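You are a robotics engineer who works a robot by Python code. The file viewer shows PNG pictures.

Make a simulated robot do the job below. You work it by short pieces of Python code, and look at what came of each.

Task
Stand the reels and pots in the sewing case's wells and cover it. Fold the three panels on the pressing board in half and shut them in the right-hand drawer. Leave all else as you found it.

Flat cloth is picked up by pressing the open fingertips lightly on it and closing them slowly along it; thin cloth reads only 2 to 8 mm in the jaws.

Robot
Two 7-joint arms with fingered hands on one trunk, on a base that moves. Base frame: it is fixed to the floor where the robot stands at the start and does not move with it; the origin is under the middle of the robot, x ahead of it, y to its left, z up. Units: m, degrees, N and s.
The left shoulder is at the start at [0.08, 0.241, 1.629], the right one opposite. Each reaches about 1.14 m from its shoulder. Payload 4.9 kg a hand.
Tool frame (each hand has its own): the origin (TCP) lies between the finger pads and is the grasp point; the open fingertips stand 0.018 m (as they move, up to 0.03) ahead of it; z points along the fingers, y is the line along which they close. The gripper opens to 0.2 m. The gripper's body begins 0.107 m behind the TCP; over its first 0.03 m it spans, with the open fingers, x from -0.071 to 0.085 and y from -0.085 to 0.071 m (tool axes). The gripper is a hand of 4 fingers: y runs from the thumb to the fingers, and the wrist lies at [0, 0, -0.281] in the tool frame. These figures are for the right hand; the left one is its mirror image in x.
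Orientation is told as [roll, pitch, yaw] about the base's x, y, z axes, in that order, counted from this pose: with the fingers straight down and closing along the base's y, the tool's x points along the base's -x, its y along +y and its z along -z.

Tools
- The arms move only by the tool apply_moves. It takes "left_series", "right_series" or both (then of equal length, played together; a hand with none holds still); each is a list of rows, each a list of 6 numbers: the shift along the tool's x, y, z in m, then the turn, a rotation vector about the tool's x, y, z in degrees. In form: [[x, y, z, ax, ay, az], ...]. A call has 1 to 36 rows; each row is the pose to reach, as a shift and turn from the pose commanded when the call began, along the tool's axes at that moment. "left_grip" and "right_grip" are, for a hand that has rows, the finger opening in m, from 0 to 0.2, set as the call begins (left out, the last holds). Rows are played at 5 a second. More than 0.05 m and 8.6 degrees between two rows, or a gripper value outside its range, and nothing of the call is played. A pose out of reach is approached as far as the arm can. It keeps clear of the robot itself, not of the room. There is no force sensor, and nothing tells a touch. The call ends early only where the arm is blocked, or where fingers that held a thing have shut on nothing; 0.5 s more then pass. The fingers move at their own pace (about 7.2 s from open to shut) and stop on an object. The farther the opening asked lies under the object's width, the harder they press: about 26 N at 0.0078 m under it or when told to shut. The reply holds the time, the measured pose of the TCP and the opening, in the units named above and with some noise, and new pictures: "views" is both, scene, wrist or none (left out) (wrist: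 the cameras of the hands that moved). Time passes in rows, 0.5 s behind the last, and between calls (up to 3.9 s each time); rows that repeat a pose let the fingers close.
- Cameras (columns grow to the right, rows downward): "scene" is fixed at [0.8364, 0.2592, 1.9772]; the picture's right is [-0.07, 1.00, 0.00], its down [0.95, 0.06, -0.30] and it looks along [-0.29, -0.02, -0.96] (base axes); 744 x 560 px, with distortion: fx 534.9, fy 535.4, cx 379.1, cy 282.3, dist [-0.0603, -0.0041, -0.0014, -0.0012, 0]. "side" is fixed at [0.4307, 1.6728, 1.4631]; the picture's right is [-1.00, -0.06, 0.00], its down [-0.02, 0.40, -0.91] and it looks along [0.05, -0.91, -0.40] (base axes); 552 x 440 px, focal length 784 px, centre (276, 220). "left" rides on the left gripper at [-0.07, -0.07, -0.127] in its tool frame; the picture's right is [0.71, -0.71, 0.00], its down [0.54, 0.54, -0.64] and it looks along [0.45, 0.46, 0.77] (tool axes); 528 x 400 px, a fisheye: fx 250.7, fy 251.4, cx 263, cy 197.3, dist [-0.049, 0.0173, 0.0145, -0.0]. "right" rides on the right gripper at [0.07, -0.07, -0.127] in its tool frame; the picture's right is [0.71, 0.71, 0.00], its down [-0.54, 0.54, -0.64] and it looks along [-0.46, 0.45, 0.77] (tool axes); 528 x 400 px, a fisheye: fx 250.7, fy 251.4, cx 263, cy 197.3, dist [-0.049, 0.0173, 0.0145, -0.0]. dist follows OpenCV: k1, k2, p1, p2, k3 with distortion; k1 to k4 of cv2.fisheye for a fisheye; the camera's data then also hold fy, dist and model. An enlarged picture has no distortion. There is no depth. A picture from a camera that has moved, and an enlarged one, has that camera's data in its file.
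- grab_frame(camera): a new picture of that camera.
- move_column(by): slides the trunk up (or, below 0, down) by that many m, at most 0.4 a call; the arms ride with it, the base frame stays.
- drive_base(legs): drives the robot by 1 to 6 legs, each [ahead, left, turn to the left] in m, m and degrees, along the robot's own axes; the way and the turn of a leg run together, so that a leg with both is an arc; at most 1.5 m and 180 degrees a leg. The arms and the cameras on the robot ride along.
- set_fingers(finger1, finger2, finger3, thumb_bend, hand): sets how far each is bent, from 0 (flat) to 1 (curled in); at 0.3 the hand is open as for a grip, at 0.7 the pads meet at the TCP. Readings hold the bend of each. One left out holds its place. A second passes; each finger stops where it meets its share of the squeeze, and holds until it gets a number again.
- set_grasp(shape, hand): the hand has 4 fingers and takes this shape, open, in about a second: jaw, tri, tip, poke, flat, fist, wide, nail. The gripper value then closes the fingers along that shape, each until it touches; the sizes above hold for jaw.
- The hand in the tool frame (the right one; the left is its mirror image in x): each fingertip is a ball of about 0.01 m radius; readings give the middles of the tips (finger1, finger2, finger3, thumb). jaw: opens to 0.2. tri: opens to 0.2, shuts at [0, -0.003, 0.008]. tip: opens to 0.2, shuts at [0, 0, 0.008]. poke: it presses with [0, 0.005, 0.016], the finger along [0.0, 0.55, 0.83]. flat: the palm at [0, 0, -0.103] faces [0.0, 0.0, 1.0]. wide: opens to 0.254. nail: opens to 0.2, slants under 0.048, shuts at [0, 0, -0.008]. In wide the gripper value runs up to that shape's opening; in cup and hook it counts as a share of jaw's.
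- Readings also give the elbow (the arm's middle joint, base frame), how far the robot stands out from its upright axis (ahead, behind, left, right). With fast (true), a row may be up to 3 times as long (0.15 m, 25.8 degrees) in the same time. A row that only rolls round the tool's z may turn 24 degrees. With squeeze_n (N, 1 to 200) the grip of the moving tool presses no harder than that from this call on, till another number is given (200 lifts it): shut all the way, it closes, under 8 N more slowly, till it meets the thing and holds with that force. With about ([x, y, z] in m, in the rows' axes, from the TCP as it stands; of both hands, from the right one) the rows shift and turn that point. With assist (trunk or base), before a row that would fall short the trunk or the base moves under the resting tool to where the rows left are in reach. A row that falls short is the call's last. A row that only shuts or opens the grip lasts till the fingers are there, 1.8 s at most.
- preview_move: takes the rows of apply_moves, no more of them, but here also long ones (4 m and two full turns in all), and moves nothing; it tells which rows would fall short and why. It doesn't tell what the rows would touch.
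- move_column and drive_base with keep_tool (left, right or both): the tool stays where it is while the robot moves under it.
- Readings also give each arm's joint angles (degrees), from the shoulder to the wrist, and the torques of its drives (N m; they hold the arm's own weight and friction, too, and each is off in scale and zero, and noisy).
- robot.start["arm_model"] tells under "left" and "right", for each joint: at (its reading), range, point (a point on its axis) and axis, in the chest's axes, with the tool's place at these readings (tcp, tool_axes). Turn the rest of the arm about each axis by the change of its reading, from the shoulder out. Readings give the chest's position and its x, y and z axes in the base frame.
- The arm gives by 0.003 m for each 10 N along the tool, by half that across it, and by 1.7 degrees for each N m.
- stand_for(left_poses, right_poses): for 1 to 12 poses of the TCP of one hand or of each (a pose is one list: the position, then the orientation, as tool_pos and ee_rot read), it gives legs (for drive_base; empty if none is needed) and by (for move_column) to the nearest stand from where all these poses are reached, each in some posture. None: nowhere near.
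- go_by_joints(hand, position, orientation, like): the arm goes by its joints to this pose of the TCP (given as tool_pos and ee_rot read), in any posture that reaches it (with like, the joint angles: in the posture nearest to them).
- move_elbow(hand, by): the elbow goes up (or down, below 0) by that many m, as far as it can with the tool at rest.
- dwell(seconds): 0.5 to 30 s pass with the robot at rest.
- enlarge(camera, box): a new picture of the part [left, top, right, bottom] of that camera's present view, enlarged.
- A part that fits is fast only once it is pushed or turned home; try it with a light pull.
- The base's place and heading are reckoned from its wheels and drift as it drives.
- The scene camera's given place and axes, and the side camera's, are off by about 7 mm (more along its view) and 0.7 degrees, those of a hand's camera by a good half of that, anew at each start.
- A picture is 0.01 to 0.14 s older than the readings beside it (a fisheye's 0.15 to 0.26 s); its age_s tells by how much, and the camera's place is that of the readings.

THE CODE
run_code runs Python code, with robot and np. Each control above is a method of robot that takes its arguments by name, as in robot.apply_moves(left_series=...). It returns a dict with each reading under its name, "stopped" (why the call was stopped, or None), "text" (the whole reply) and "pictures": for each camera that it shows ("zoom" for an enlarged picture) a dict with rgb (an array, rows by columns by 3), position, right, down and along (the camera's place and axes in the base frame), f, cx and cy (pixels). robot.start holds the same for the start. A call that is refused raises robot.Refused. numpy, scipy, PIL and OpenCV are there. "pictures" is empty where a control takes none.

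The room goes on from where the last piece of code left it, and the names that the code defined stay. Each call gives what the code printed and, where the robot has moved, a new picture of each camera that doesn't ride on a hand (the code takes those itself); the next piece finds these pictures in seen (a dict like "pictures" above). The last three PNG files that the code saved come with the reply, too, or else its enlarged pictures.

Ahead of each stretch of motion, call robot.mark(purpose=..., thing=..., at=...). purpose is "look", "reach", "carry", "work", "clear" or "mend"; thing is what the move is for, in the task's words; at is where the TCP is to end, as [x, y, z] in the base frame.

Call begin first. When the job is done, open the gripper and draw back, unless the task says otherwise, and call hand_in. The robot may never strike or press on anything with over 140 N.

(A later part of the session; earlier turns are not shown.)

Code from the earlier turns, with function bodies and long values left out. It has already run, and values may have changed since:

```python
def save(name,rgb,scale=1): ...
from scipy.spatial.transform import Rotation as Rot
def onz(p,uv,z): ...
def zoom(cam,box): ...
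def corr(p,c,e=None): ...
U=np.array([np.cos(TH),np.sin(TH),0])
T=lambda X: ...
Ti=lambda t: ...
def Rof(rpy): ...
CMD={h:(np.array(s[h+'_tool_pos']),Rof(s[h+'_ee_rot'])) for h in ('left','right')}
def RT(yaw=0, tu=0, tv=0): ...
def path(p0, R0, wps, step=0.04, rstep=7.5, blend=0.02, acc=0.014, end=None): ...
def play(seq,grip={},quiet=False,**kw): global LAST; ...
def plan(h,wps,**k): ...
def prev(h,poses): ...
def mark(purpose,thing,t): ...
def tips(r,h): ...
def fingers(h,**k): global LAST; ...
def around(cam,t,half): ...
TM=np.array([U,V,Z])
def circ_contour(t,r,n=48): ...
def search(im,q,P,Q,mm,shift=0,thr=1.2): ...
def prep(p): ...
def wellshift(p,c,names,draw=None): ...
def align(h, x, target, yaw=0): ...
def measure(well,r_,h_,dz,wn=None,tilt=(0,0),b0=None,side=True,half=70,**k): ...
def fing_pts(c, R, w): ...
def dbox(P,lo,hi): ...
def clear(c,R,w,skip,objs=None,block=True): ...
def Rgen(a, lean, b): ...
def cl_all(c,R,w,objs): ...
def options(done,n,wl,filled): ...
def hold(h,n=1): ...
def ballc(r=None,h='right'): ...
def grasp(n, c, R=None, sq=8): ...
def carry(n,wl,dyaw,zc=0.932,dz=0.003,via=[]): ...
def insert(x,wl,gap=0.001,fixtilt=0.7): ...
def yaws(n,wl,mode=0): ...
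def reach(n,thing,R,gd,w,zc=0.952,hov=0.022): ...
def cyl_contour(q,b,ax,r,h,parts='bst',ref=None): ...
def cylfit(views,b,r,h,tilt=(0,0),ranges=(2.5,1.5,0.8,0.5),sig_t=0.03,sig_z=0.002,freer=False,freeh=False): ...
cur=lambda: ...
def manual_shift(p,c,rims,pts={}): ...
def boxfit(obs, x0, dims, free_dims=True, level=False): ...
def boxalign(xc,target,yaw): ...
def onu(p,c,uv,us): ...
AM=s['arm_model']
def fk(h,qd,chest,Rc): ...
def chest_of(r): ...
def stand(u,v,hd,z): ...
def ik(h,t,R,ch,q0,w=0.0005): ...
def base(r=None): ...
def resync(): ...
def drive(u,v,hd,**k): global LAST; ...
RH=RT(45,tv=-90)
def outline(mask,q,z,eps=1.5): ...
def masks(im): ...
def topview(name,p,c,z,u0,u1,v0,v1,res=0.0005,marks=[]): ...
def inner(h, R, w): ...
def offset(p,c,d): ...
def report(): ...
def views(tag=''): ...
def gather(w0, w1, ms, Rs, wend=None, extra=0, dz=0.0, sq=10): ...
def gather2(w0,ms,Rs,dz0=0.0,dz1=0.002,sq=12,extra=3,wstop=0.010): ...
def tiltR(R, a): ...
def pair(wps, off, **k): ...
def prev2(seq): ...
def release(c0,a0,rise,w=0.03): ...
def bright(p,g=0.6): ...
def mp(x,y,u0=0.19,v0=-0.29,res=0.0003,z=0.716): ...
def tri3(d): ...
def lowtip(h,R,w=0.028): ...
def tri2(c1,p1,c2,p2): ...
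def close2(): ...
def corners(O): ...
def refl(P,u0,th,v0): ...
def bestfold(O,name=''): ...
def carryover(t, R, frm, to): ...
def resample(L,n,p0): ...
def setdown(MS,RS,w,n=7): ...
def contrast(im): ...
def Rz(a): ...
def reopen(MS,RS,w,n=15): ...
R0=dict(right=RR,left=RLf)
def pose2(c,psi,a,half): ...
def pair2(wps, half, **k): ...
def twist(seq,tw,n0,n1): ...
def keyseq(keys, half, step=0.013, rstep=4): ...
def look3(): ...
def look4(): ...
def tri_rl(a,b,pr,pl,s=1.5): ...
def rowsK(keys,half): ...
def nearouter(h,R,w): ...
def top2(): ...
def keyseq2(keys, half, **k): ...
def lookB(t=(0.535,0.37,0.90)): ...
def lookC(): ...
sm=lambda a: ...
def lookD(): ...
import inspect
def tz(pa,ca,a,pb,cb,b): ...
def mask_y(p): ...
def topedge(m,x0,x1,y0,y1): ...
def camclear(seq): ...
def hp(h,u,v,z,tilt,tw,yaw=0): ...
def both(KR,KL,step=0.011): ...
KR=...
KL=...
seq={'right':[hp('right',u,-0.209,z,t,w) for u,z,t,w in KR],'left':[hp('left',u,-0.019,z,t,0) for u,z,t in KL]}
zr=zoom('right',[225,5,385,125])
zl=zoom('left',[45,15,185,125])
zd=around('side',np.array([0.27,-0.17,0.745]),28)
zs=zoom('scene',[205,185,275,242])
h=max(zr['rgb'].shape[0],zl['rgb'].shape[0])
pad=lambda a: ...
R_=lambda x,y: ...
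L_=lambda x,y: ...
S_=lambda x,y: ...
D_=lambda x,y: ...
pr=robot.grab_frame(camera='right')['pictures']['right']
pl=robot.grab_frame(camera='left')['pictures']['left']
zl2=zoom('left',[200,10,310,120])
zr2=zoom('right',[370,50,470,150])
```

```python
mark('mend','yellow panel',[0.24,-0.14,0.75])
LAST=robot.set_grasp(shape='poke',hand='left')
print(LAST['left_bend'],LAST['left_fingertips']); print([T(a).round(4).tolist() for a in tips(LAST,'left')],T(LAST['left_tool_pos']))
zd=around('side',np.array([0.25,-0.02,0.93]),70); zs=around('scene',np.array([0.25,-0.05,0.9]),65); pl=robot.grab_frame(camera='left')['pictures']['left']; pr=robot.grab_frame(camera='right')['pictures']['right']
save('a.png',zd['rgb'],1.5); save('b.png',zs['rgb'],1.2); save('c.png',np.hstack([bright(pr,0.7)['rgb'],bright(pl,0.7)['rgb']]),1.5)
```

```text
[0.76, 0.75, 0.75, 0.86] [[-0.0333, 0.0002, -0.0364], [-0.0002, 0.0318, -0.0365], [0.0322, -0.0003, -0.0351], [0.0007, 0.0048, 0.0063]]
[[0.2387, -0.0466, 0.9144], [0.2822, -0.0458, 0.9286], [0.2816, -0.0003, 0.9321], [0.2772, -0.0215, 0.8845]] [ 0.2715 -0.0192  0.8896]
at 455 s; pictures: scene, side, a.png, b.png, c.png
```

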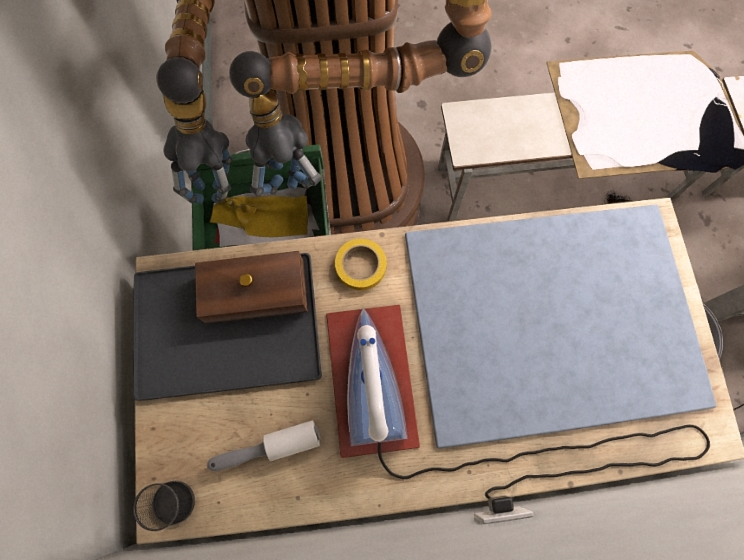

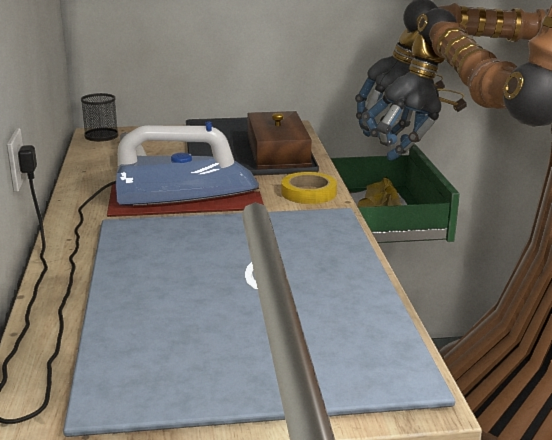

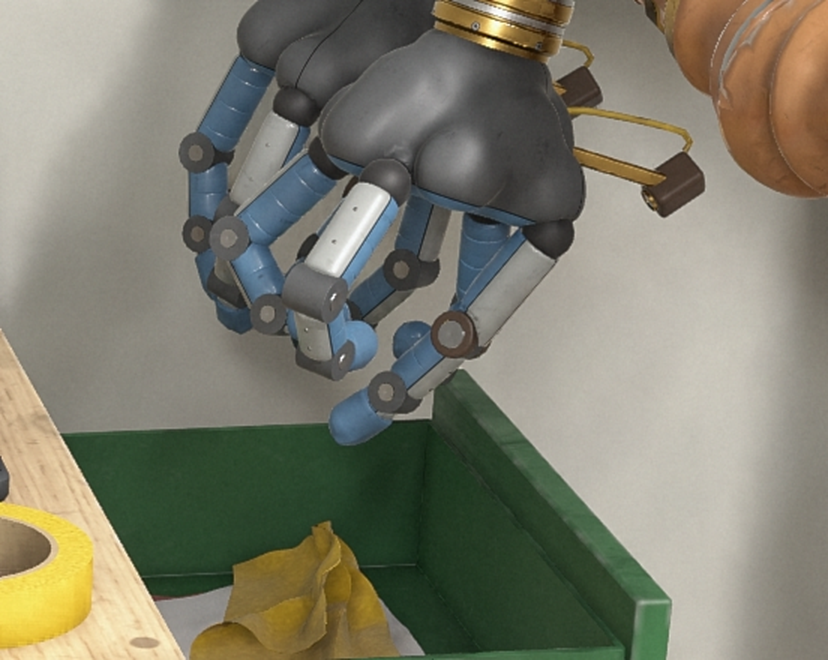

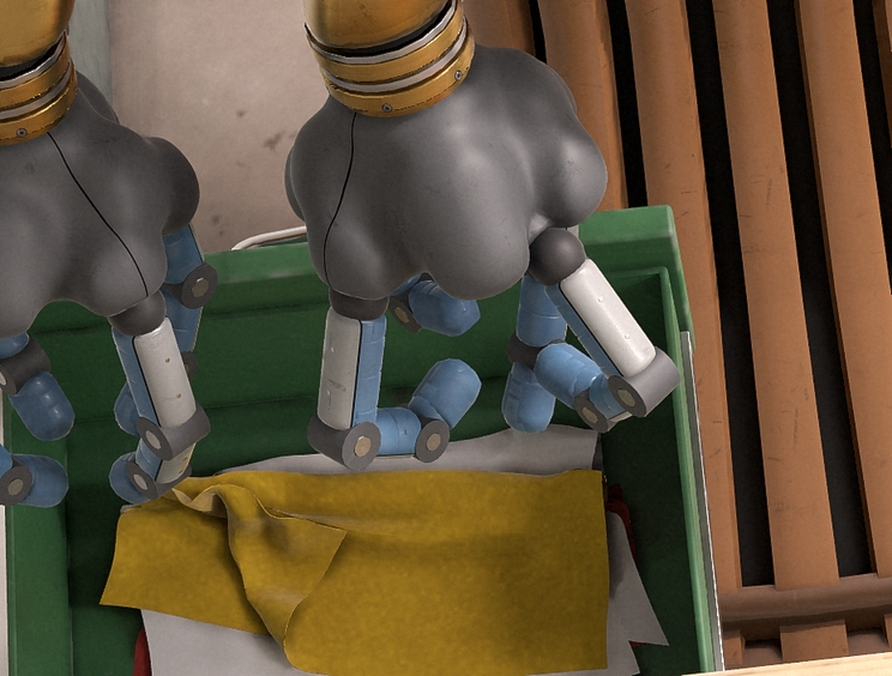

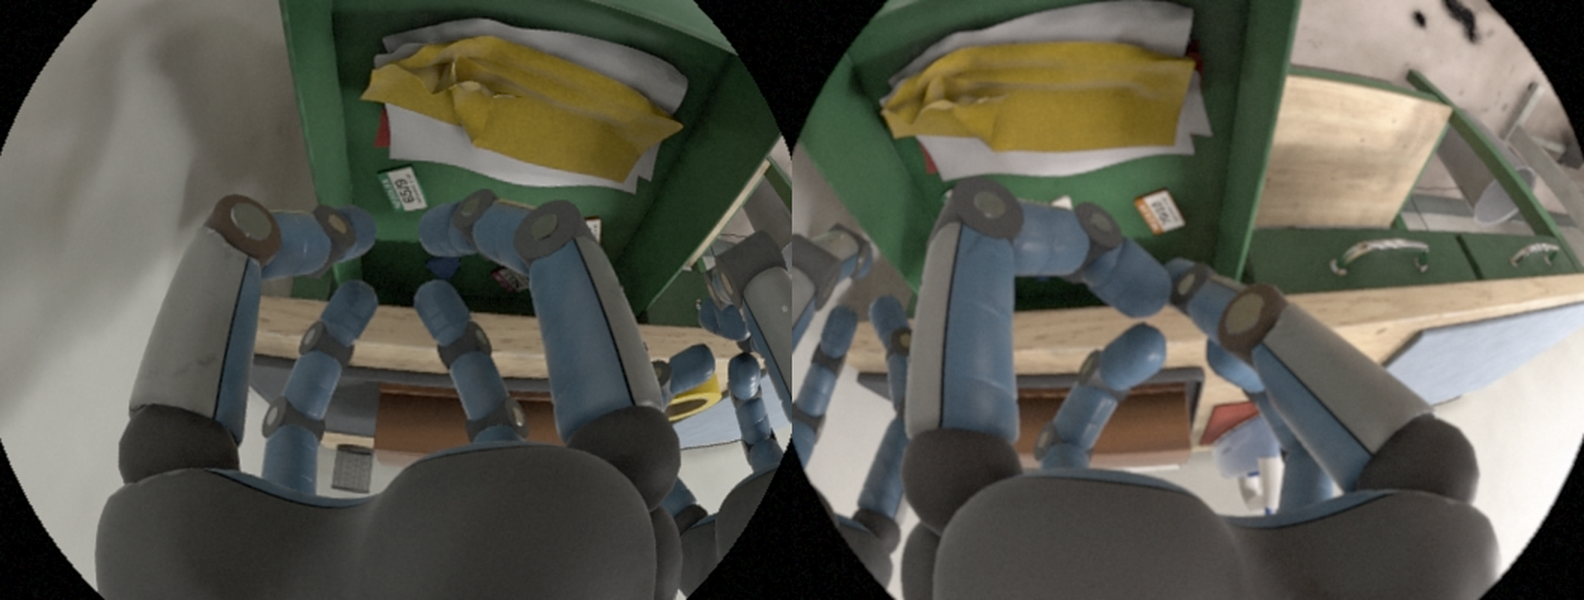

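```python
P0=np.array(LAST['left_tool_pos']); Rl=Rof(LAST['left_ee_rot'])
for nm,a,b in (('f3 mid',(645,388),(315,290)),('f3 dist',(598,408),(325,358)),('f2 mid cap',(358,447),(228,237)),('f2 dist cap',(433,440),(268,313))):
    X,e=tz(zs,'scene',np.array(a)/1.2,zd,'side',np.array(b)/1.5); print(nm,(Rl.T@(Ti(X)-P0)).round(4),e)
def pokeballs():
    B=[]
    for d in ([1,0,0],[-1,0,0],[0,1,0]):
        d=np.array(d,float); s=np.cross(d,[0,0,1])
        J=[(0.058,-0.107),(0.090,-0.050),(0.061,-0.019),(0.032,-0.036)]
        for (r0,z0),(r1,z1) in zip(J[:-1],J[1:]):
            for a in np.linspace(0,1,5):
                for k in (-0.004,0.004): B.append((d*(r0+(r1-r0)*a)+s*k+[0,0,z0+(z1-z0)*a],0.0125))
    J=[(-0.057,-0.107),(-0.038,-0.05),(-0.014,-0.02),(0.0,-0.002)]
    for (r0,z0),(r1,z1) in zip(J[:-1],J[1:]):
        for a in np.linspace(0,1,4): B.append((np.array([0,r0+(r1-r0)*a,z0+(z1-z0)*a]),0.0125))
    B.append((np.array([-0.07,-0.07,-0.135]),0.024))
    return B
PB=pokeballs(); BALL=np.array([0.0007,0.0048,0.0063])
BOX={'front':((0.138,-0.29,0.69),(0.159,0.055,0.815)),'right':((0.15,-0.283,0.69),(0.6,-0.2745,0.793)),'left':((0.15,0.039,0.69),(0.6,0.048,0.793)),'table':((0.40,-0.5,0.822),(0.9,0.9,0.86))}
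def clear(pose,B=PB):
    p,R=pose; out={}
    C=np.array([T(p+R@b) for b,_ in B]); r=np.array([x for _,x in B])
    for k,(lo,hi) in BOX.items(): out[k]=round(float((np.linalg.norm(np.maximum(0,np.maximum(np.array(lo)-C,C-np.array(hi))),axis=1)-r).min()),3)
    out['low']=round(float((C[:90,2]-r[:90]).min()),3)
    return out
def pk(u,v,z,lean,tilt=0,tw=0):
    # pose that puts the thumb's ball at (u,v,z); lean>0: the fingers point to the right
    R=Rot.from_rotvec(-np.radians(lean)*U).as_matrix()@tiltR(R0['left'],tilt)@Rot.from_rotvec([0,0,-np.radians(tw)]).as_matrix()
    return (Ti(np.array([u,v,z]))-R@BALL,R)
print((TM@R0['left'])[:,2],(TM@R0['left'])[:,1],(TM@pk(0,0,0,15)[1])[:,2])
for k in [(0.245,-0.108,0.737,10,-4,0),(0.245,-0.15,0.735,10,-4,0),(0.258,-0.172,0.737,12,-2,0),(0.272,-0.20,0.742,16,0,0),(0.278,-0.228,0.742,22,0,0),(0.278,-0.232,0.745,26,0,0)]:
    print(k,clear(pk(*k)))
```

```text
f3 mid [ 0.0925  0.0025 -0.0552] 1.5
f3 dist [ 0.056   0.0039 -0.0248] 0.8
f2 mid cap [ 0.0119  0.0919 -0.0559] 0.3
f2 dist cap [ 0.012   0.059  -0.0298] 0.5
[-0.      0.1045 -0.9945] [ 0.7071 -0.7032 -0.0739] [-0.     -0.1564 -0.9877]
(0.245, -0.108, 0.737, 10, -4, 0) {'front': 0.007, 'right': 0.094, 'left': 0.062, 'table': 0.081, 'low': 0.744}
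(0.245, -0.15, 0.735, 10, -4, 0) {'front': 0.007, 'right': 0.052, 'left': 0.104, 'table': 0.082, 'low': 0.742}
(0.258, -0.172, 0.737, 12, -2, 0) {'front': 0.018, 'right': 0.032, 'left': 0.124, 'table': 0.069, 'low': 0.743}
(0.272, -0.2, 0.742, 16, 0, 0) {'front': 0.03, 'right': 0.014, 'left': 0.148, 'table': 0.055, 'low': 0.746}
(0.278, -0.228, 0.742, 22, 0, 0) {'front': 0.036, 'right': -0.005, 'left': 0.172, 'table': 0.048, 'low': 0.74}
(0.278, -0.232, 0.745, 26, 0, 0) {'front': 0.036, 'right': -0.004, 'left': 0.174, 'table': 0.047, 'low': 0.74}
at 455 s; pictures: none, as the robot has not moved
```

```python
def pokeballs():
    B=[]
    for d in ([1,0,0],[-1,0,0],[0,1,0]):
        d=np.array(d,float); s=np.cross(d,[0,0,1])
        J=[(0.058,-0.107),(0.092,-0.0555),(0.058,-0.027),(0.032,-0.036)]
        for (r0,z0),(r1,z1) in zip(J[:-1],J[1:]):
            for a in np.linspace(0,1,5):
                for k in (-0.004,0.004): B.append((d*(r0+(r1-r0)*a)+s*k+[0,0,z0+(z1-z0)*a],0.0115))
    J=[(-0.057,-0.107),(-0.038,-0.05),(-0.014,-0.02),(0.0,-0.002)]
    for (r0,z0),(r1,z1) in zip(J[:-1],J[1:]):
        for a in np.linspace(0,1,4): B.append((np.array([0,r0+(r1-r0)*a,z0+(z1-z0)*a]),0.0125))
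    B.append((np.array([-0.07,-0.07,-0.135]),0.024))
    return B
PB=pokeballs()
for k in [(0.245,-0.108,0.737,20,-4,0),(0.245,-0.15,0.735,22,-4,0),(0.258,-0.172,0.737,24,-2,0),(0.272,-0.20,0.741,28,0,0),(0.278,-0.228,0.741,32,0,0),(0.278,-0.236,0.741,34,0,0),(0.278,-0.236,0.77,34,0,0)]:
    print(k,clear(pk(*k),PB))
print(T(CMD['right'][0]),(TM@CMD['right'][1]).round(3),(TM@RH).round(3))
```

```text
(0.245, -0.108, 0.737, 20, -4, 0) {'front': 0.007, 'right': 0.107, 'left': 0.053, 'table': 0.077, 'low': 0.744}
(0.245, -0.15, 0.735, 22, -4, 0) {'front': 0.007, 'right': 0.068, 'left': 0.094, 'table': 0.077, 'low': 0.74}
(0.258, -0.172, 0.737, 24, -2, 0) {'front': 0.018, 'right': 0.051, 'left': 0.114, 'table': 0.065, 'low': 0.742}
(0.272, -0.2, 0.741, 28, 0, 0) {'front': 0.03, 'right': 0.033, 'left': 0.139, 'table': 0.053, 'low': 0.743}
(0.278, -0.228, 0.741, 32, 0, 0) {'front': 0.03, 'right': 0.011, 'left': 0.164, 'table': 0.047, 'low': 0.739}
(0.278, -0.236, 0.741, 34, 0, 0) {'front': 0.028, 'right': 0.006, 'left': 0.17, 'table': 0.047, 'low': 0.737}
(0.278, -0.236, 0.77, 34, 0, 0) {'front': 0.049, 'right': 0.02, 'left': 0.172, 'table': 0.047, 'low': 0.766}
[ 0.27  -0.209  0.89 ] [[-0.65   0.695  0.307]
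 [ 0.703  0.703 -0.105]
 [-0.289  0.148 -0.946]] [[-0.    -0.     1.   ]
 [-0.707  0.707  0.   ]
 [-0.707 -0.707 -0.   ]]
at 455 s; pictures: none, as the robot has not moved
```

```python
sr=plan('right',[((0.20,-0.165,0.905),RT(45,tv=-45)),((0.068,-0.122,0.862),RT(45,tv=-80)),((0.055,-0.117,0.757),RH)],step=0.035,rstep=8,blend=0.03,acc=0.012)
print(len(sr)); print(prev('right',sr))
for p,R in sr: print(T(p).round(3),(TM@R)[:,2].round(2),'cam',T(p+R@np.array([0.07,-0.07,-0.127])).round(3))
kA=pk(0.243,-0.098,0.83,18,0,0); kB=pk(0.245,-0.106,0.755,20,-4,0)
sl_=path(*CMD['left'],[kA,kB],step=0.025,rstep=6,blend=0.03,acc=0.008,end=0.006)
print(len(sl_),prev('left',sl_))
for p in sl_: print(T(p[0]).round(3),clear(p,PB))
```

```text
22
every row is in reach
right fingertips at the last pose, as now bent (base frame): [[0.085, -0.126, 0.737], [0.077, -0.088, 0.738], [0.078, -0.088, 0.776], [0.084, -0.125, 0.775]]
[ 0.269 -0.208  0.89 ] [ 0.31 -0.11 -0.94] cam [ 0.135 -0.197  0.979]
[ 0.266 -0.206  0.891] [ 0.33 -0.12 -0.93] cam [ 0.13  -0.201  0.978]
[ 0.26  -0.203  0.892] [ 0.37 -0.14 -0.92] cam [ 0.123 -0.207  0.976]
[ 0.254 -0.199  0.893] [ 0.41 -0.15 -0.9 ] cam [ 0.116 -0.214  0.974]
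[ 0.248 -0.195  0.895] [ 0.45 -0.16 -0.88] cam [ 0.11  -0.222  0.973]
[ 0.242 -0.192  0.896] [ 0.49 -0.16 -0.86] cam [ 0.106 -0.229  0.973]
[ 0.236 -0.188  0.897] [ 0.53 -0.15 -0.84] cam [ 0.103 -0.236  0.974]
[ 0.23  -0.184  0.899] [ 0.57 -0.14 -0.81] cam [ 0.102 -0.243  0.976]
[ 0.224 -0.18   0.9  ] [ 0.6  -0.12 -0.79] cam [ 0.102 -0.25   0.978]
[ 0.218 -0.176  0.901] [ 0.63 -0.1  -0.77] cam [ 0.102 -0.255  0.981]
[ 0.212 -0.173  0.902] [ 0.66 -0.07 -0.75] cam [ 0.104 -0.259  0.985]
[ 0.206 -0.169  0.904] [ 0.69 -0.04 -0.73] cam [ 0.107 -0.262  0.99 ]
[ 0.195 -0.164  0.903] [ 0.71 -0.   -0.71] cam [ 0.105 -0.263  0.992]
[ 0.17  -0.155  0.895] [ 0.8 -0.  -0.6] cam [ 0.068 -0.254  0.971]
[ 0.14  -0.145  0.885] [ 0.87 -0.   -0.48] cam [ 0.029 -0.244  0.947]
[ 0.11  -0.136  0.876] [ 0.93 -0.   -0.36] cam [-0.009 -0.235  0.921]
[ 0.082 -0.126  0.864] [ 0.97  0.   -0.23] cam [-0.042 -0.225  0.893]
[ 0.067 -0.122  0.845] [ 0.99 -0.   -0.15] cam [-0.058 -0.221  0.864]
[ 0.062 -0.12   0.812] [ 1.   -0.   -0.09] cam [-0.065 -0.219  0.824]
[ 0.058 -0.118  0.782] [ 1.   -0.   -0.04] cam [-0.069 -0.217  0.787]
[ 0.056 -0.117  0.764] [ 1.    0.   -0.01] cam [-0.071 -0.216  0.765]
[ 0.055 -0.117  0.757] [ 1.  0. -0.] cam [-0.072 -0.216  0.757]
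11 every row is in reach
left fingertips at the last pose, as now bent (base frame): [[0.239, -0.072, 0.803], [0.285, -0.065, 0.8], [0.277, -0.022, 0.787], [0.261, -0.059, 0.755]]
[ 0.269 -0.022  0.888] {'front': 0.09, 'right': 0.206, 'left': 0.102, 'table': 0.104, 'low': 0.886}
[ 0.265 -0.03   0.882] {'front': 0.086, 'right': 0.2, 'left': 0.102, 'table': 0.103, 'low': 0.883}
[ 0.26  -0.044  0.872] {'front': 0.079, 'right': 0.19, 'left': 0.103, 'table': 0.101, 'low': 0.878}
[ 0.252 -0.062  0.859] {'front': 0.071, 'right': 0.178, 'left': 0.098, 'table': 0.094, 'low': 0.871}
[ 0.245 -0.079  0.846] {'front': 0.062, 'right': 0.165, 'left': 0.092, 'table': 0.086, 'low': 0.857}
[ 0.241 -0.091  0.829] {'front': 0.051, 'right': 0.152, 'left': 0.08, 'table': 0.08, 'low': 0.835}
[ 0.24  -0.097  0.808] {'front': 0.036, 'right': 0.136, 'left': 0.067, 'table': 0.079, 'low': 0.812}
[ 0.241 -0.099  0.787] {'front': 0.026, 'right': 0.125, 'left': 0.056, 'table': 0.077, 'low': 0.79}
[ 0.241 -0.1    0.773] {'front': 0.02, 'right': 0.117, 'left': 0.052, 'table': 0.077, 'low': 0.775}
[ 0.241 -0.101  0.764] {'front': 0.015, 'right': 0.113, 'left': 0.051, 'table': 0.076, 'low': 0.766}
[ 0.242 -0.102  0.761] {'front': 0.014, 'right': 0.112, 'left': 0.051, 'table': 0.076, 'low': 0.762}
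at 455 s; pictures: scene, side
```

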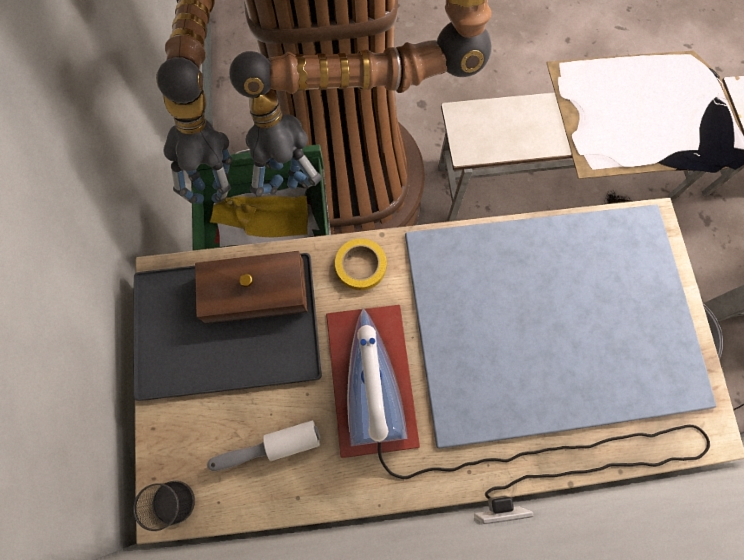

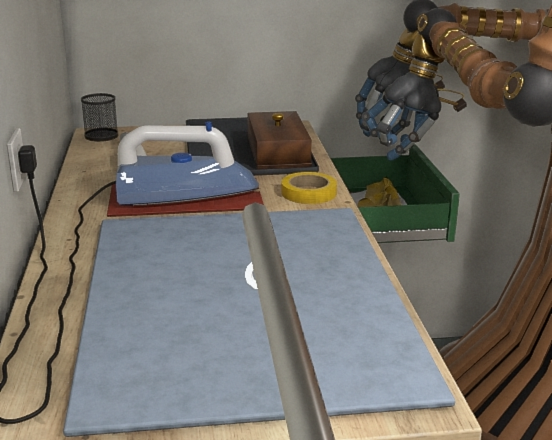

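```python
sr=plan('right',[((0.20,-0.20,0.90),RT(35,tv=-36)),((0.125,-0.18,0.89),RT(45,tv=-52)),((0.062,-0.135,0.85),RT(45,tv=-76)),((0.055,-0.117,0.757),RH)],step=0.035,rstep=8,blend=0.03,acc=0.012)
print(len(sr)); print(prev('right',sr))
def jawballs(w,sg=1):
    B=[]
    for d in ([1,0,0],[-1,0,0],[0,1,0],[0,-1,0]):
        d=np.array(d,float); J=[(0.058,-0.107),(0.05+0.4*w,-0.05),(0.028+0.5*w,-0.015),(0.01+w/2,0.008)]
        for (r0,z0),(r1,z1) in zip(J[:-1],J[1:]):
            for a in np.linspace(0,1,4): B.append((d*(r0+(r1-r0)*a)+[0,0,z0+(z1-z0)*a],0.013))
    B+= [(np.array([0,0,-0.14]),0.075),(np.array([0,0,-0.22]),0.045),(np.array([0,0,-0.281]),0.055),(np.array([0.07*sg,-0.07,-0.135]),0.024)]
    return B
PBall=PB+[(np.array([0,0,-0.14]),0.075),(np.array([0,0,-0.22]),0.045),(np.array([0,0,-0.281]),0.055)]
def gap(a,Ba,b,Bb):
    Ca=np.array([a[0]+a[1]@x for x,_ in Ba]); Cb=np.array([b[0]+b[1]@x for x,_ in Bb]); ra=np.array([r for _,r in Ba]); rb=np.array([r for _,r in Bb])
    return round(float((np.linalg.norm(Ca[:,None]-Cb[None],axis=2)-ra[:,None]-rb[None]).min()),3)
JB=jawballs(0.046)
nd=len(sr)-7; L=[CMD['left']]*nd+sl_; Rr=sr+[sr[-1]]*(len(L)-len(sr))
for a,b in zip(Rr,L): print(T(a[0]).round(3),T(b[0]).round(3),gap(a,JB,b,PBall),clear(a,JB)['front'])
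```

```text
22
right hand would fall short: row 14, 15, 16, 17, 18, 19 (row 14: joint 2 at its end (1 is at the shoulder); short by 0.015 m and 3.0 degrees; another posture of the arm reaches the last pose; with assist the robot looks for a place from which the rows are in reach)
right fingertips at the last pose, as now bent (base frame): [[0.085, -0.126, 0.737], [0.077, -0.088, 0.738], [0.078, -0.088, 0.776], [0.084, -0.125, 0.775]]
[ 0.269 -0.209  0.89 ] [ 0.27  -0.019  0.89 ] 0.01 0.09
[ 0.265 -0.208  0.891] [ 0.27  -0.019  0.89 ] 0.009 0.085
[ 0.26  -0.208  0.891] [ 0.27  -0.019  0.89 ] 0.008 0.079
[ 0.253 -0.207  0.892] [ 0.27  -0.019  0.89 ] 0.009 0.072
[ 0.246 -0.206  0.893] [ 0.27  -0.019  0.89 ] 0.01 0.066
[ 0.24  -0.205  0.894] [ 0.27  -0.019  0.89 ] 0.013 0.062
[ 0.233 -0.204  0.895] [ 0.27  -0.019  0.89 ] 0.017 0.059
[ 0.226 -0.203  0.896] [ 0.27  -0.019  0.89 ] 0.017 0.057
[ 0.22  -0.203  0.897] [ 0.27  -0.019  0.89 ] 0.019 0.055
[ 0.213 -0.202  0.898] [ 0.27  -0.019  0.89 ] 0.027 0.054
[ 0.207 -0.201  0.899] [ 0.27  -0.019  0.89 ] 0.038 0.054
[ 0.194 -0.198  0.899] [ 0.27  -0.019  0.89 ] 0.048 0.051
[ 0.169 -0.192  0.896] [ 0.27  -0.019  0.89 ] 0.045 0.045
[ 0.139 -0.183  0.891] [ 0.27  -0.019  0.89 ] 0.048 0.041
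[ 0.114 -0.172  0.883] [ 0.27  -0.019  0.89 ] 0.059 0.04
[ 0.094 -0.158  0.87 ] [ 0.269 -0.022  0.888] 0.07 0.043
[ 0.074 -0.143  0.857] [ 0.265 -0.03   0.882] 0.083 0.053
[ 0.063 -0.134  0.838] [ 0.26  -0.044  0.872] 0.094 0.059
[ 0.059 -0.127  0.808] [ 0.252 -0.062  0.859] 0.11 0.057
[ 0.057 -0.121  0.78 ] [ 0.245 -0.079  0.846] 0.125 0.059
[ 0.055 -0.118  0.763] [ 0.241 -0.091  0.829] 0.129 0.061
[ 0.055 -0.117  0.757] [ 0.24  -0.097  0.808] 0.122 0.062
[ 0.055 -0.117  0.757] [ 0.241 -0.099  0.787] 0.112 0.062
[ 0.055 -0.117  0.757] [ 0.241 -0.1    0.773] 0.106 0.062
[ 0.055 -0.117  0.757] [ 0.241 -0.101  0.764] 0.103 0.062
[ 0.055 -0.117  0.757] [ 0.242 -0.102  0.761] 0.102 0.062
at 455 s; pictures: scene, side
```

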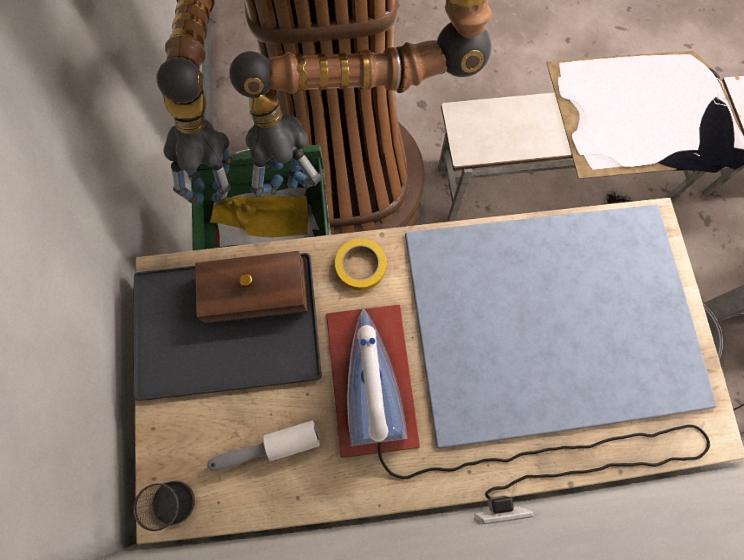

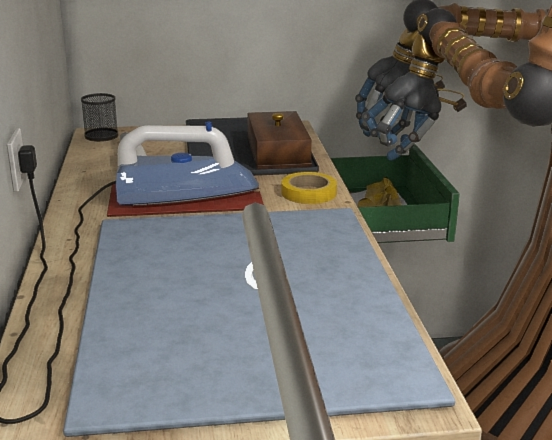

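```python
sr=plan('right',[((0.21,-0.205,0.905),RT(45,tv=-45)),((0.135,-0.165,0.89),RT(45,tv=-64)),((0.068,-0.125,0.86),RT(45,tv=-81)),((0.055,-0.117,0.757),RH)],step=0.035,rstep=8.3,blend=0.03,acc=0.014)
print(len(sr)); print(prev('right',sr))
nd=len(sr)-8; L=[CMD['left']]*nd+sl_; Rr=sr+[sr[-1]]*(len(L)-len(sr))
print([gap(a,JB,b,PBall) for a,b in zip(Rr,L)]); print([clear(a,JB)['front'] for a in Rr])
seq={'right':Rr,'left':L}; prev2(seq)
```

```text
22
every row is in reach
right fingertips at the last pose, as now bent (base frame): [[0.085, -0.126, 0.737], [0.077, -0.088, 0.738], [0.078, -0.088, 0.776], [0.084, -0.125, 0.775]]
[0.01, 0.008, 0.006, 0.006, 0.008, 0.011, 0.015, 0.018, 0.02, 0.028, 0.04, 0.047, 0.043, 0.036, 0.037, 0.045, 0.064, 0.082, 0.097, 0.114, 0.116, 0.112, 0.106, 0.103, 0.102]
[0.09, 0.085, 0.078, 0.072, 0.067, 0.063, 0.061, 0.059, 0.059, 0.059, 0.06, 0.062, 0.056, 0.045, 0.037, 0.035, 0.045, 0.052, 0.057, 0.057, 0.061, 0.062, 0.062, 0.062, 0.062]
25 every row is in reach
left fingertips at the last pose, as now bent (base frame): [[0.239, -0.072, 0.803], [0.285, -0.065, 0.8], [0.277, -0.022, 0.787], [0.261, -0.059, 0.755]]
right fingertips at the last pose, as now bent (base frame): [[0.085, -0.126, 0.737], [0.077, -0.088, 0.738], [0.078, -0.088, 0.776], [0.084, -0.125, 0.775]]
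at 455 s; pictures: scene, side
```

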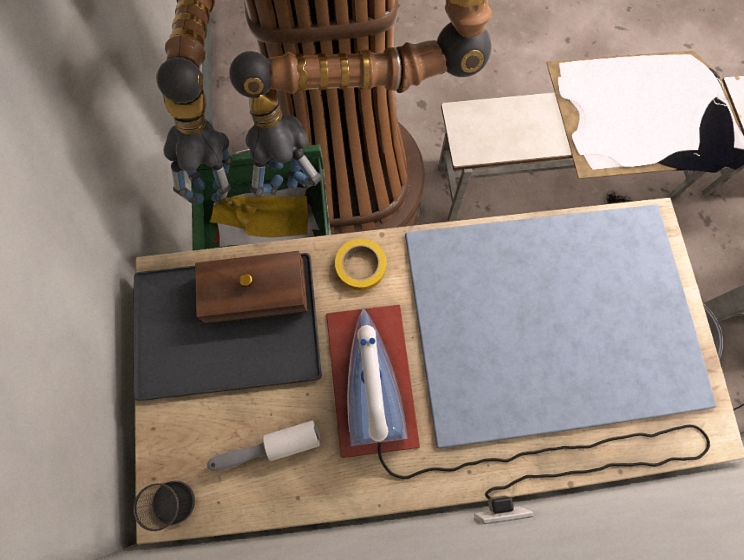

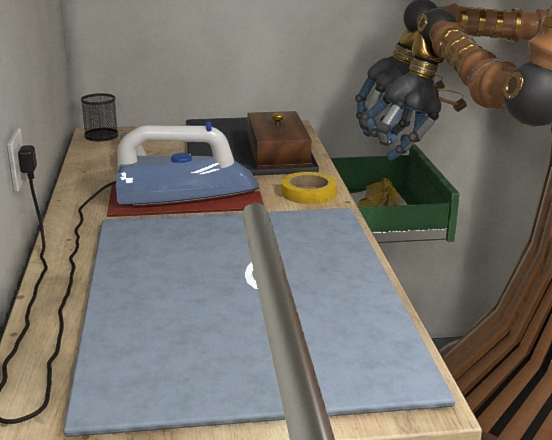

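```python
sr=plan('right',[((0.215,-0.228,0.905),RT(45,tv=-45)),((0.135,-0.168,0.89),RT(45,tv=-65)),((0.068,-0.125,0.86),RT(45,tv=-81)),((0.055,-0.117,0.757),RH)],step=0.035,rstep=8.3,blend=0.03,acc=0.014)
t=prev('right',sr); print(len(sr),t)
nd=len(sr)-8; L=[CMD['left']]*nd+sl_; Rr=sr+[sr[-1]]*(len(L)-len(sr))
print([gap(a,JB,b,PBall) for a,b in zip(Rr,L)]); print([clear(a,JB)['front'] for a in Rr])
seq={'right':Rr,'left':L}
if 'every row' in t:
    mark('mend','yellow panel',[0.242,-0.102,0.761])
    play(seq,{'right':0.046})
    print(LAST['left_shape'],LAST['left_fingertips'],[T(a).round(4).tolist() for a in tips(LAST,'left')])
    def lookP():
        pl=robot.grab_frame(camera='left')['pictures']['left']; pr=robot.grab_frame(camera='right')['pictures']['right']
        zl=zoom('left',[150,80,370,300]); zs=zoom('scene',[190,160,330,255]); zd=around('side',np.array([0.26,-0.17,0.77]),40)
        save('a.png',np.hstack([bright(pl,0.7)['rgb'],bright(pr,0.7)['rgb']]),1.5); save('b.png',bright(zl,0.7)['rgb'],1.6)
        a=bright(zs,0.7)['rgb']; b=bright(zd,0.7)['rgb']; h=max(a.shape[0],b.shape[0]); pad=lambda x:np.pad(x,((0,h-x.shape[0]),(0,0),(0,0)))
        save('c.png',np.hstack([pad(a),pad(b)]),1.3)
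        return pl,pr,zl,zs,zd
    pl,pr,zl,zs,zd=lookP()
```

```text
22 every row is in reach
right fingertips at the last pose, as now bent (base frame): [[0.085, -0.126, 0.737], [0.077, -0.088, 0.738], [0.078, -0.088, 0.776], [0.084, -0.125, 0.775]]
[0.01, 0.01, 0.01, 0.012, 0.015, 0.02, 0.027, 0.032, 0.037, 0.046, 0.059, 0.065, 0.059, 0.046, 0.041, 0.043, 0.06, 0.08, 0.095, 0.112, 0.116, 0.112, 0.106, 0.103, 0.102]
[0.09, 0.085, 0.078, 0.072, 0.067, 0.064, 0.061, 0.06, 0.06, 0.06, 0.062, 0.063, 0.056, 0.045, 0.038, 0.035, 0.043, 0.051, 0.056, 0.057, 0.061, 0.062, 0.062, 0.062, 0.062]
!! time_s: 458.3
left_tool_pos: [0.2704, 0.0313, 0.8895]
left_ee_rot: [8.6, 16.9, -122.5]
left_grip_width: 0.0
left_shape: poke
left_bend: [0.75, 0.75, 0.75, 0.81]
left_fingertips: [[-0.034, 0.0005, -0.0377], [0.0, 0.0335, -0.0391], [0.0343, 0.0004, -0.0389], [0.0001, 0.0, 0.0078]]
left_joint angles: [27.4, 20.0, -108.8, 107.1, 0.4, -104.4, 37.9]
left_joint torques: [-0.33, 2.13, 4.97, 9.92, -0.63, -0.43, -0.22]
left_elbow: [0.075, 0.383, 1.123]
right_tool_pos: [0.2789, -0.1713, 0.8968]
right_ee_rot: [-7.0, -32.2, 7.9]
right_grip_width: 0.0458
right_shape: jaw
right_bend: [0.61, 0.61, 0.61, 0.61]
right_fingertips: [[0.0338, 0.0001, 0.0082], [0.0001, 0.0329, 0.0084], [-0.0324, 0.0005, 0.0077], [-0.0007, -0.033, 0.0079]]
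right_joint angles: [-39.9, -53.6, 13.0, 131.9, -16.6, -57.8, -45.2]
right_joint torques: [-1.25, -8.96, 2.59, 13.42, -0.68, 0.37, 0.06]
right_elbow: [-0.183, -0.409, 1.25]
left joints allow a turn about the tool's z of: [280.0, -150.0]
right joints allow a turn about the tool's z of: [100.0, -180.0]
trunk travel left (down, up): [-0.565, 0.275]
robot x, y, heading: [-0.0968, 0.0746, 10.2]
stands out: [0.42, 0.3, 0.35, 0.55]
chest position: [-0.0941, 0.0772, 1.5479]
chest axes: [[0.9842, 0.1771, -0.0011], [-0.1771, 0.9842, 0.0002], [0.0011, 0.0, 1.0]]
stopped in row 8 (right hand): the arm was blocked; the commanded pose is now the measured one
t 458.3 stopped stopped in row 8 (right hand): the arm was blocked; the commanded pose is now the measured one
  right T [ 0.2428 -0.2195  0.8968] err mm [ 187.8 -102.5  139.8] deg [ 38.8  51.1 -30.9] grip 0.0458 elbowT [-0.255 -0.369  1.25 ] q [-39.9, -53.6, 13.0, 131.9, -16.6, -57.8, -45.2]
  left T [ 0.2716 -0.0187  0.8895] err mm [ 30.   82.8 128.8] deg [ 20.  -21.7   3.5] grip 0.0 elbowT [0.144 0.363 1.123] q [27.4, 20.0, -108.8, 107.1, 0.4, -104.4, 37.9]
Traceback (most recent call last):
  File "code174", line 8, in <module>
    play(seq,{'right':0.046})
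    ~~~~^^^^^^^^^^^^^^^^^^^^^
  File "code11", line 54, in play
    raise RuntimeError('stopped')
RuntimeError: stopped
at 458 s; pictures: scene, side
```

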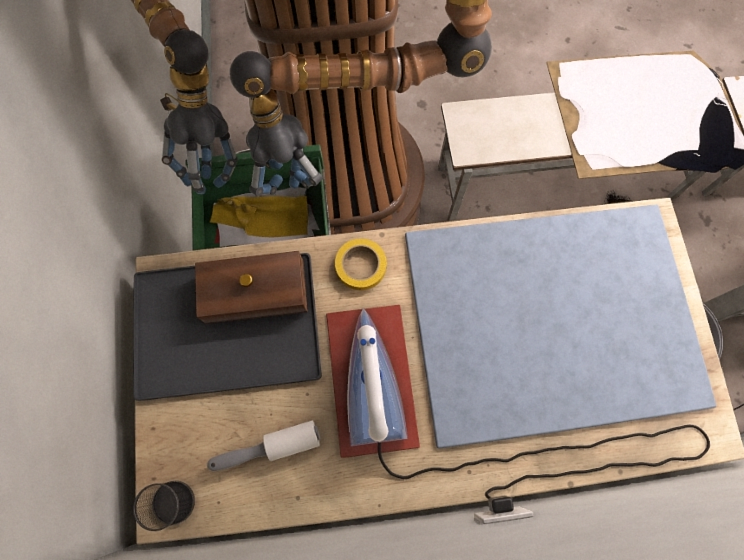

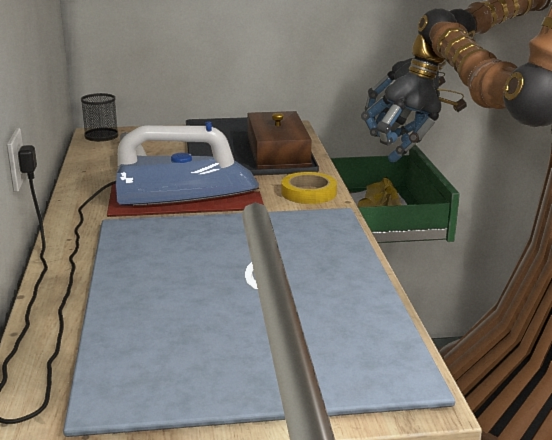

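```python
ps=robot.grab_frame(camera='scene')['pictures']['scene']; pd=robot.grab_frame(camera='side')['pictures']['side']; pr=robot.grab_frame(camera='right')['pictures']['right']; pl=robot.grab_frame(camera='left')['pictures']['left']
save('a.png',ps['rgb'],1.6); save('b.png',np.hstack([bright(pr,0.8)['rgb'],bright(pl,0.8)['rgb']]),1.5); save('c.png',pd['rgb'],1.6)
qs=corr(ps,'scene')
for px in [(207,20),(207,80),(207,140),(200,20),(200,140)]: print(px,T(onz(qs,np.array(px,float),0.0)).round(3),T(onz(qs,np.array(px,float),0.08)).round(3))
print('table corners',T(onz(qs,np.array((136.,257)),0.86)).round(3),T(onz(qs,np.array((137.,543)),0.86)).round(3))
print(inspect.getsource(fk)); print({k:v for k,v in AM['right'].items() if k=='range'})
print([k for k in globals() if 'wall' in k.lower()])
```

```text
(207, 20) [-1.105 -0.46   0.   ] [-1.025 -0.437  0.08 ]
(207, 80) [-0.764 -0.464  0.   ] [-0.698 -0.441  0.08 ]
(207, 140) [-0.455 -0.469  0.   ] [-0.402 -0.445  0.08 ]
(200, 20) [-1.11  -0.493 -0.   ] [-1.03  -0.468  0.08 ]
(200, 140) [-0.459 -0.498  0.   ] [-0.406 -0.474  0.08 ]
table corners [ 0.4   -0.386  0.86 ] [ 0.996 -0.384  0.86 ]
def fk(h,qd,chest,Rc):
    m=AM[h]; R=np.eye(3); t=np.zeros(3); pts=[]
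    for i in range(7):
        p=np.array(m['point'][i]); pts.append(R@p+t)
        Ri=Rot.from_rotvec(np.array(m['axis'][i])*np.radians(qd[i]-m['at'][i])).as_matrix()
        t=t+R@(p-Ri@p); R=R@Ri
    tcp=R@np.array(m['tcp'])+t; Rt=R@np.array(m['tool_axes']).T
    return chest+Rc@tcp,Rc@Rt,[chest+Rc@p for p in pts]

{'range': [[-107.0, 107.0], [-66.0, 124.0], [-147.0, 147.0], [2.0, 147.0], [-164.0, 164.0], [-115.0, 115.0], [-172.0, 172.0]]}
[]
at 458 s; pictures: a.png, b.png, c.png
```

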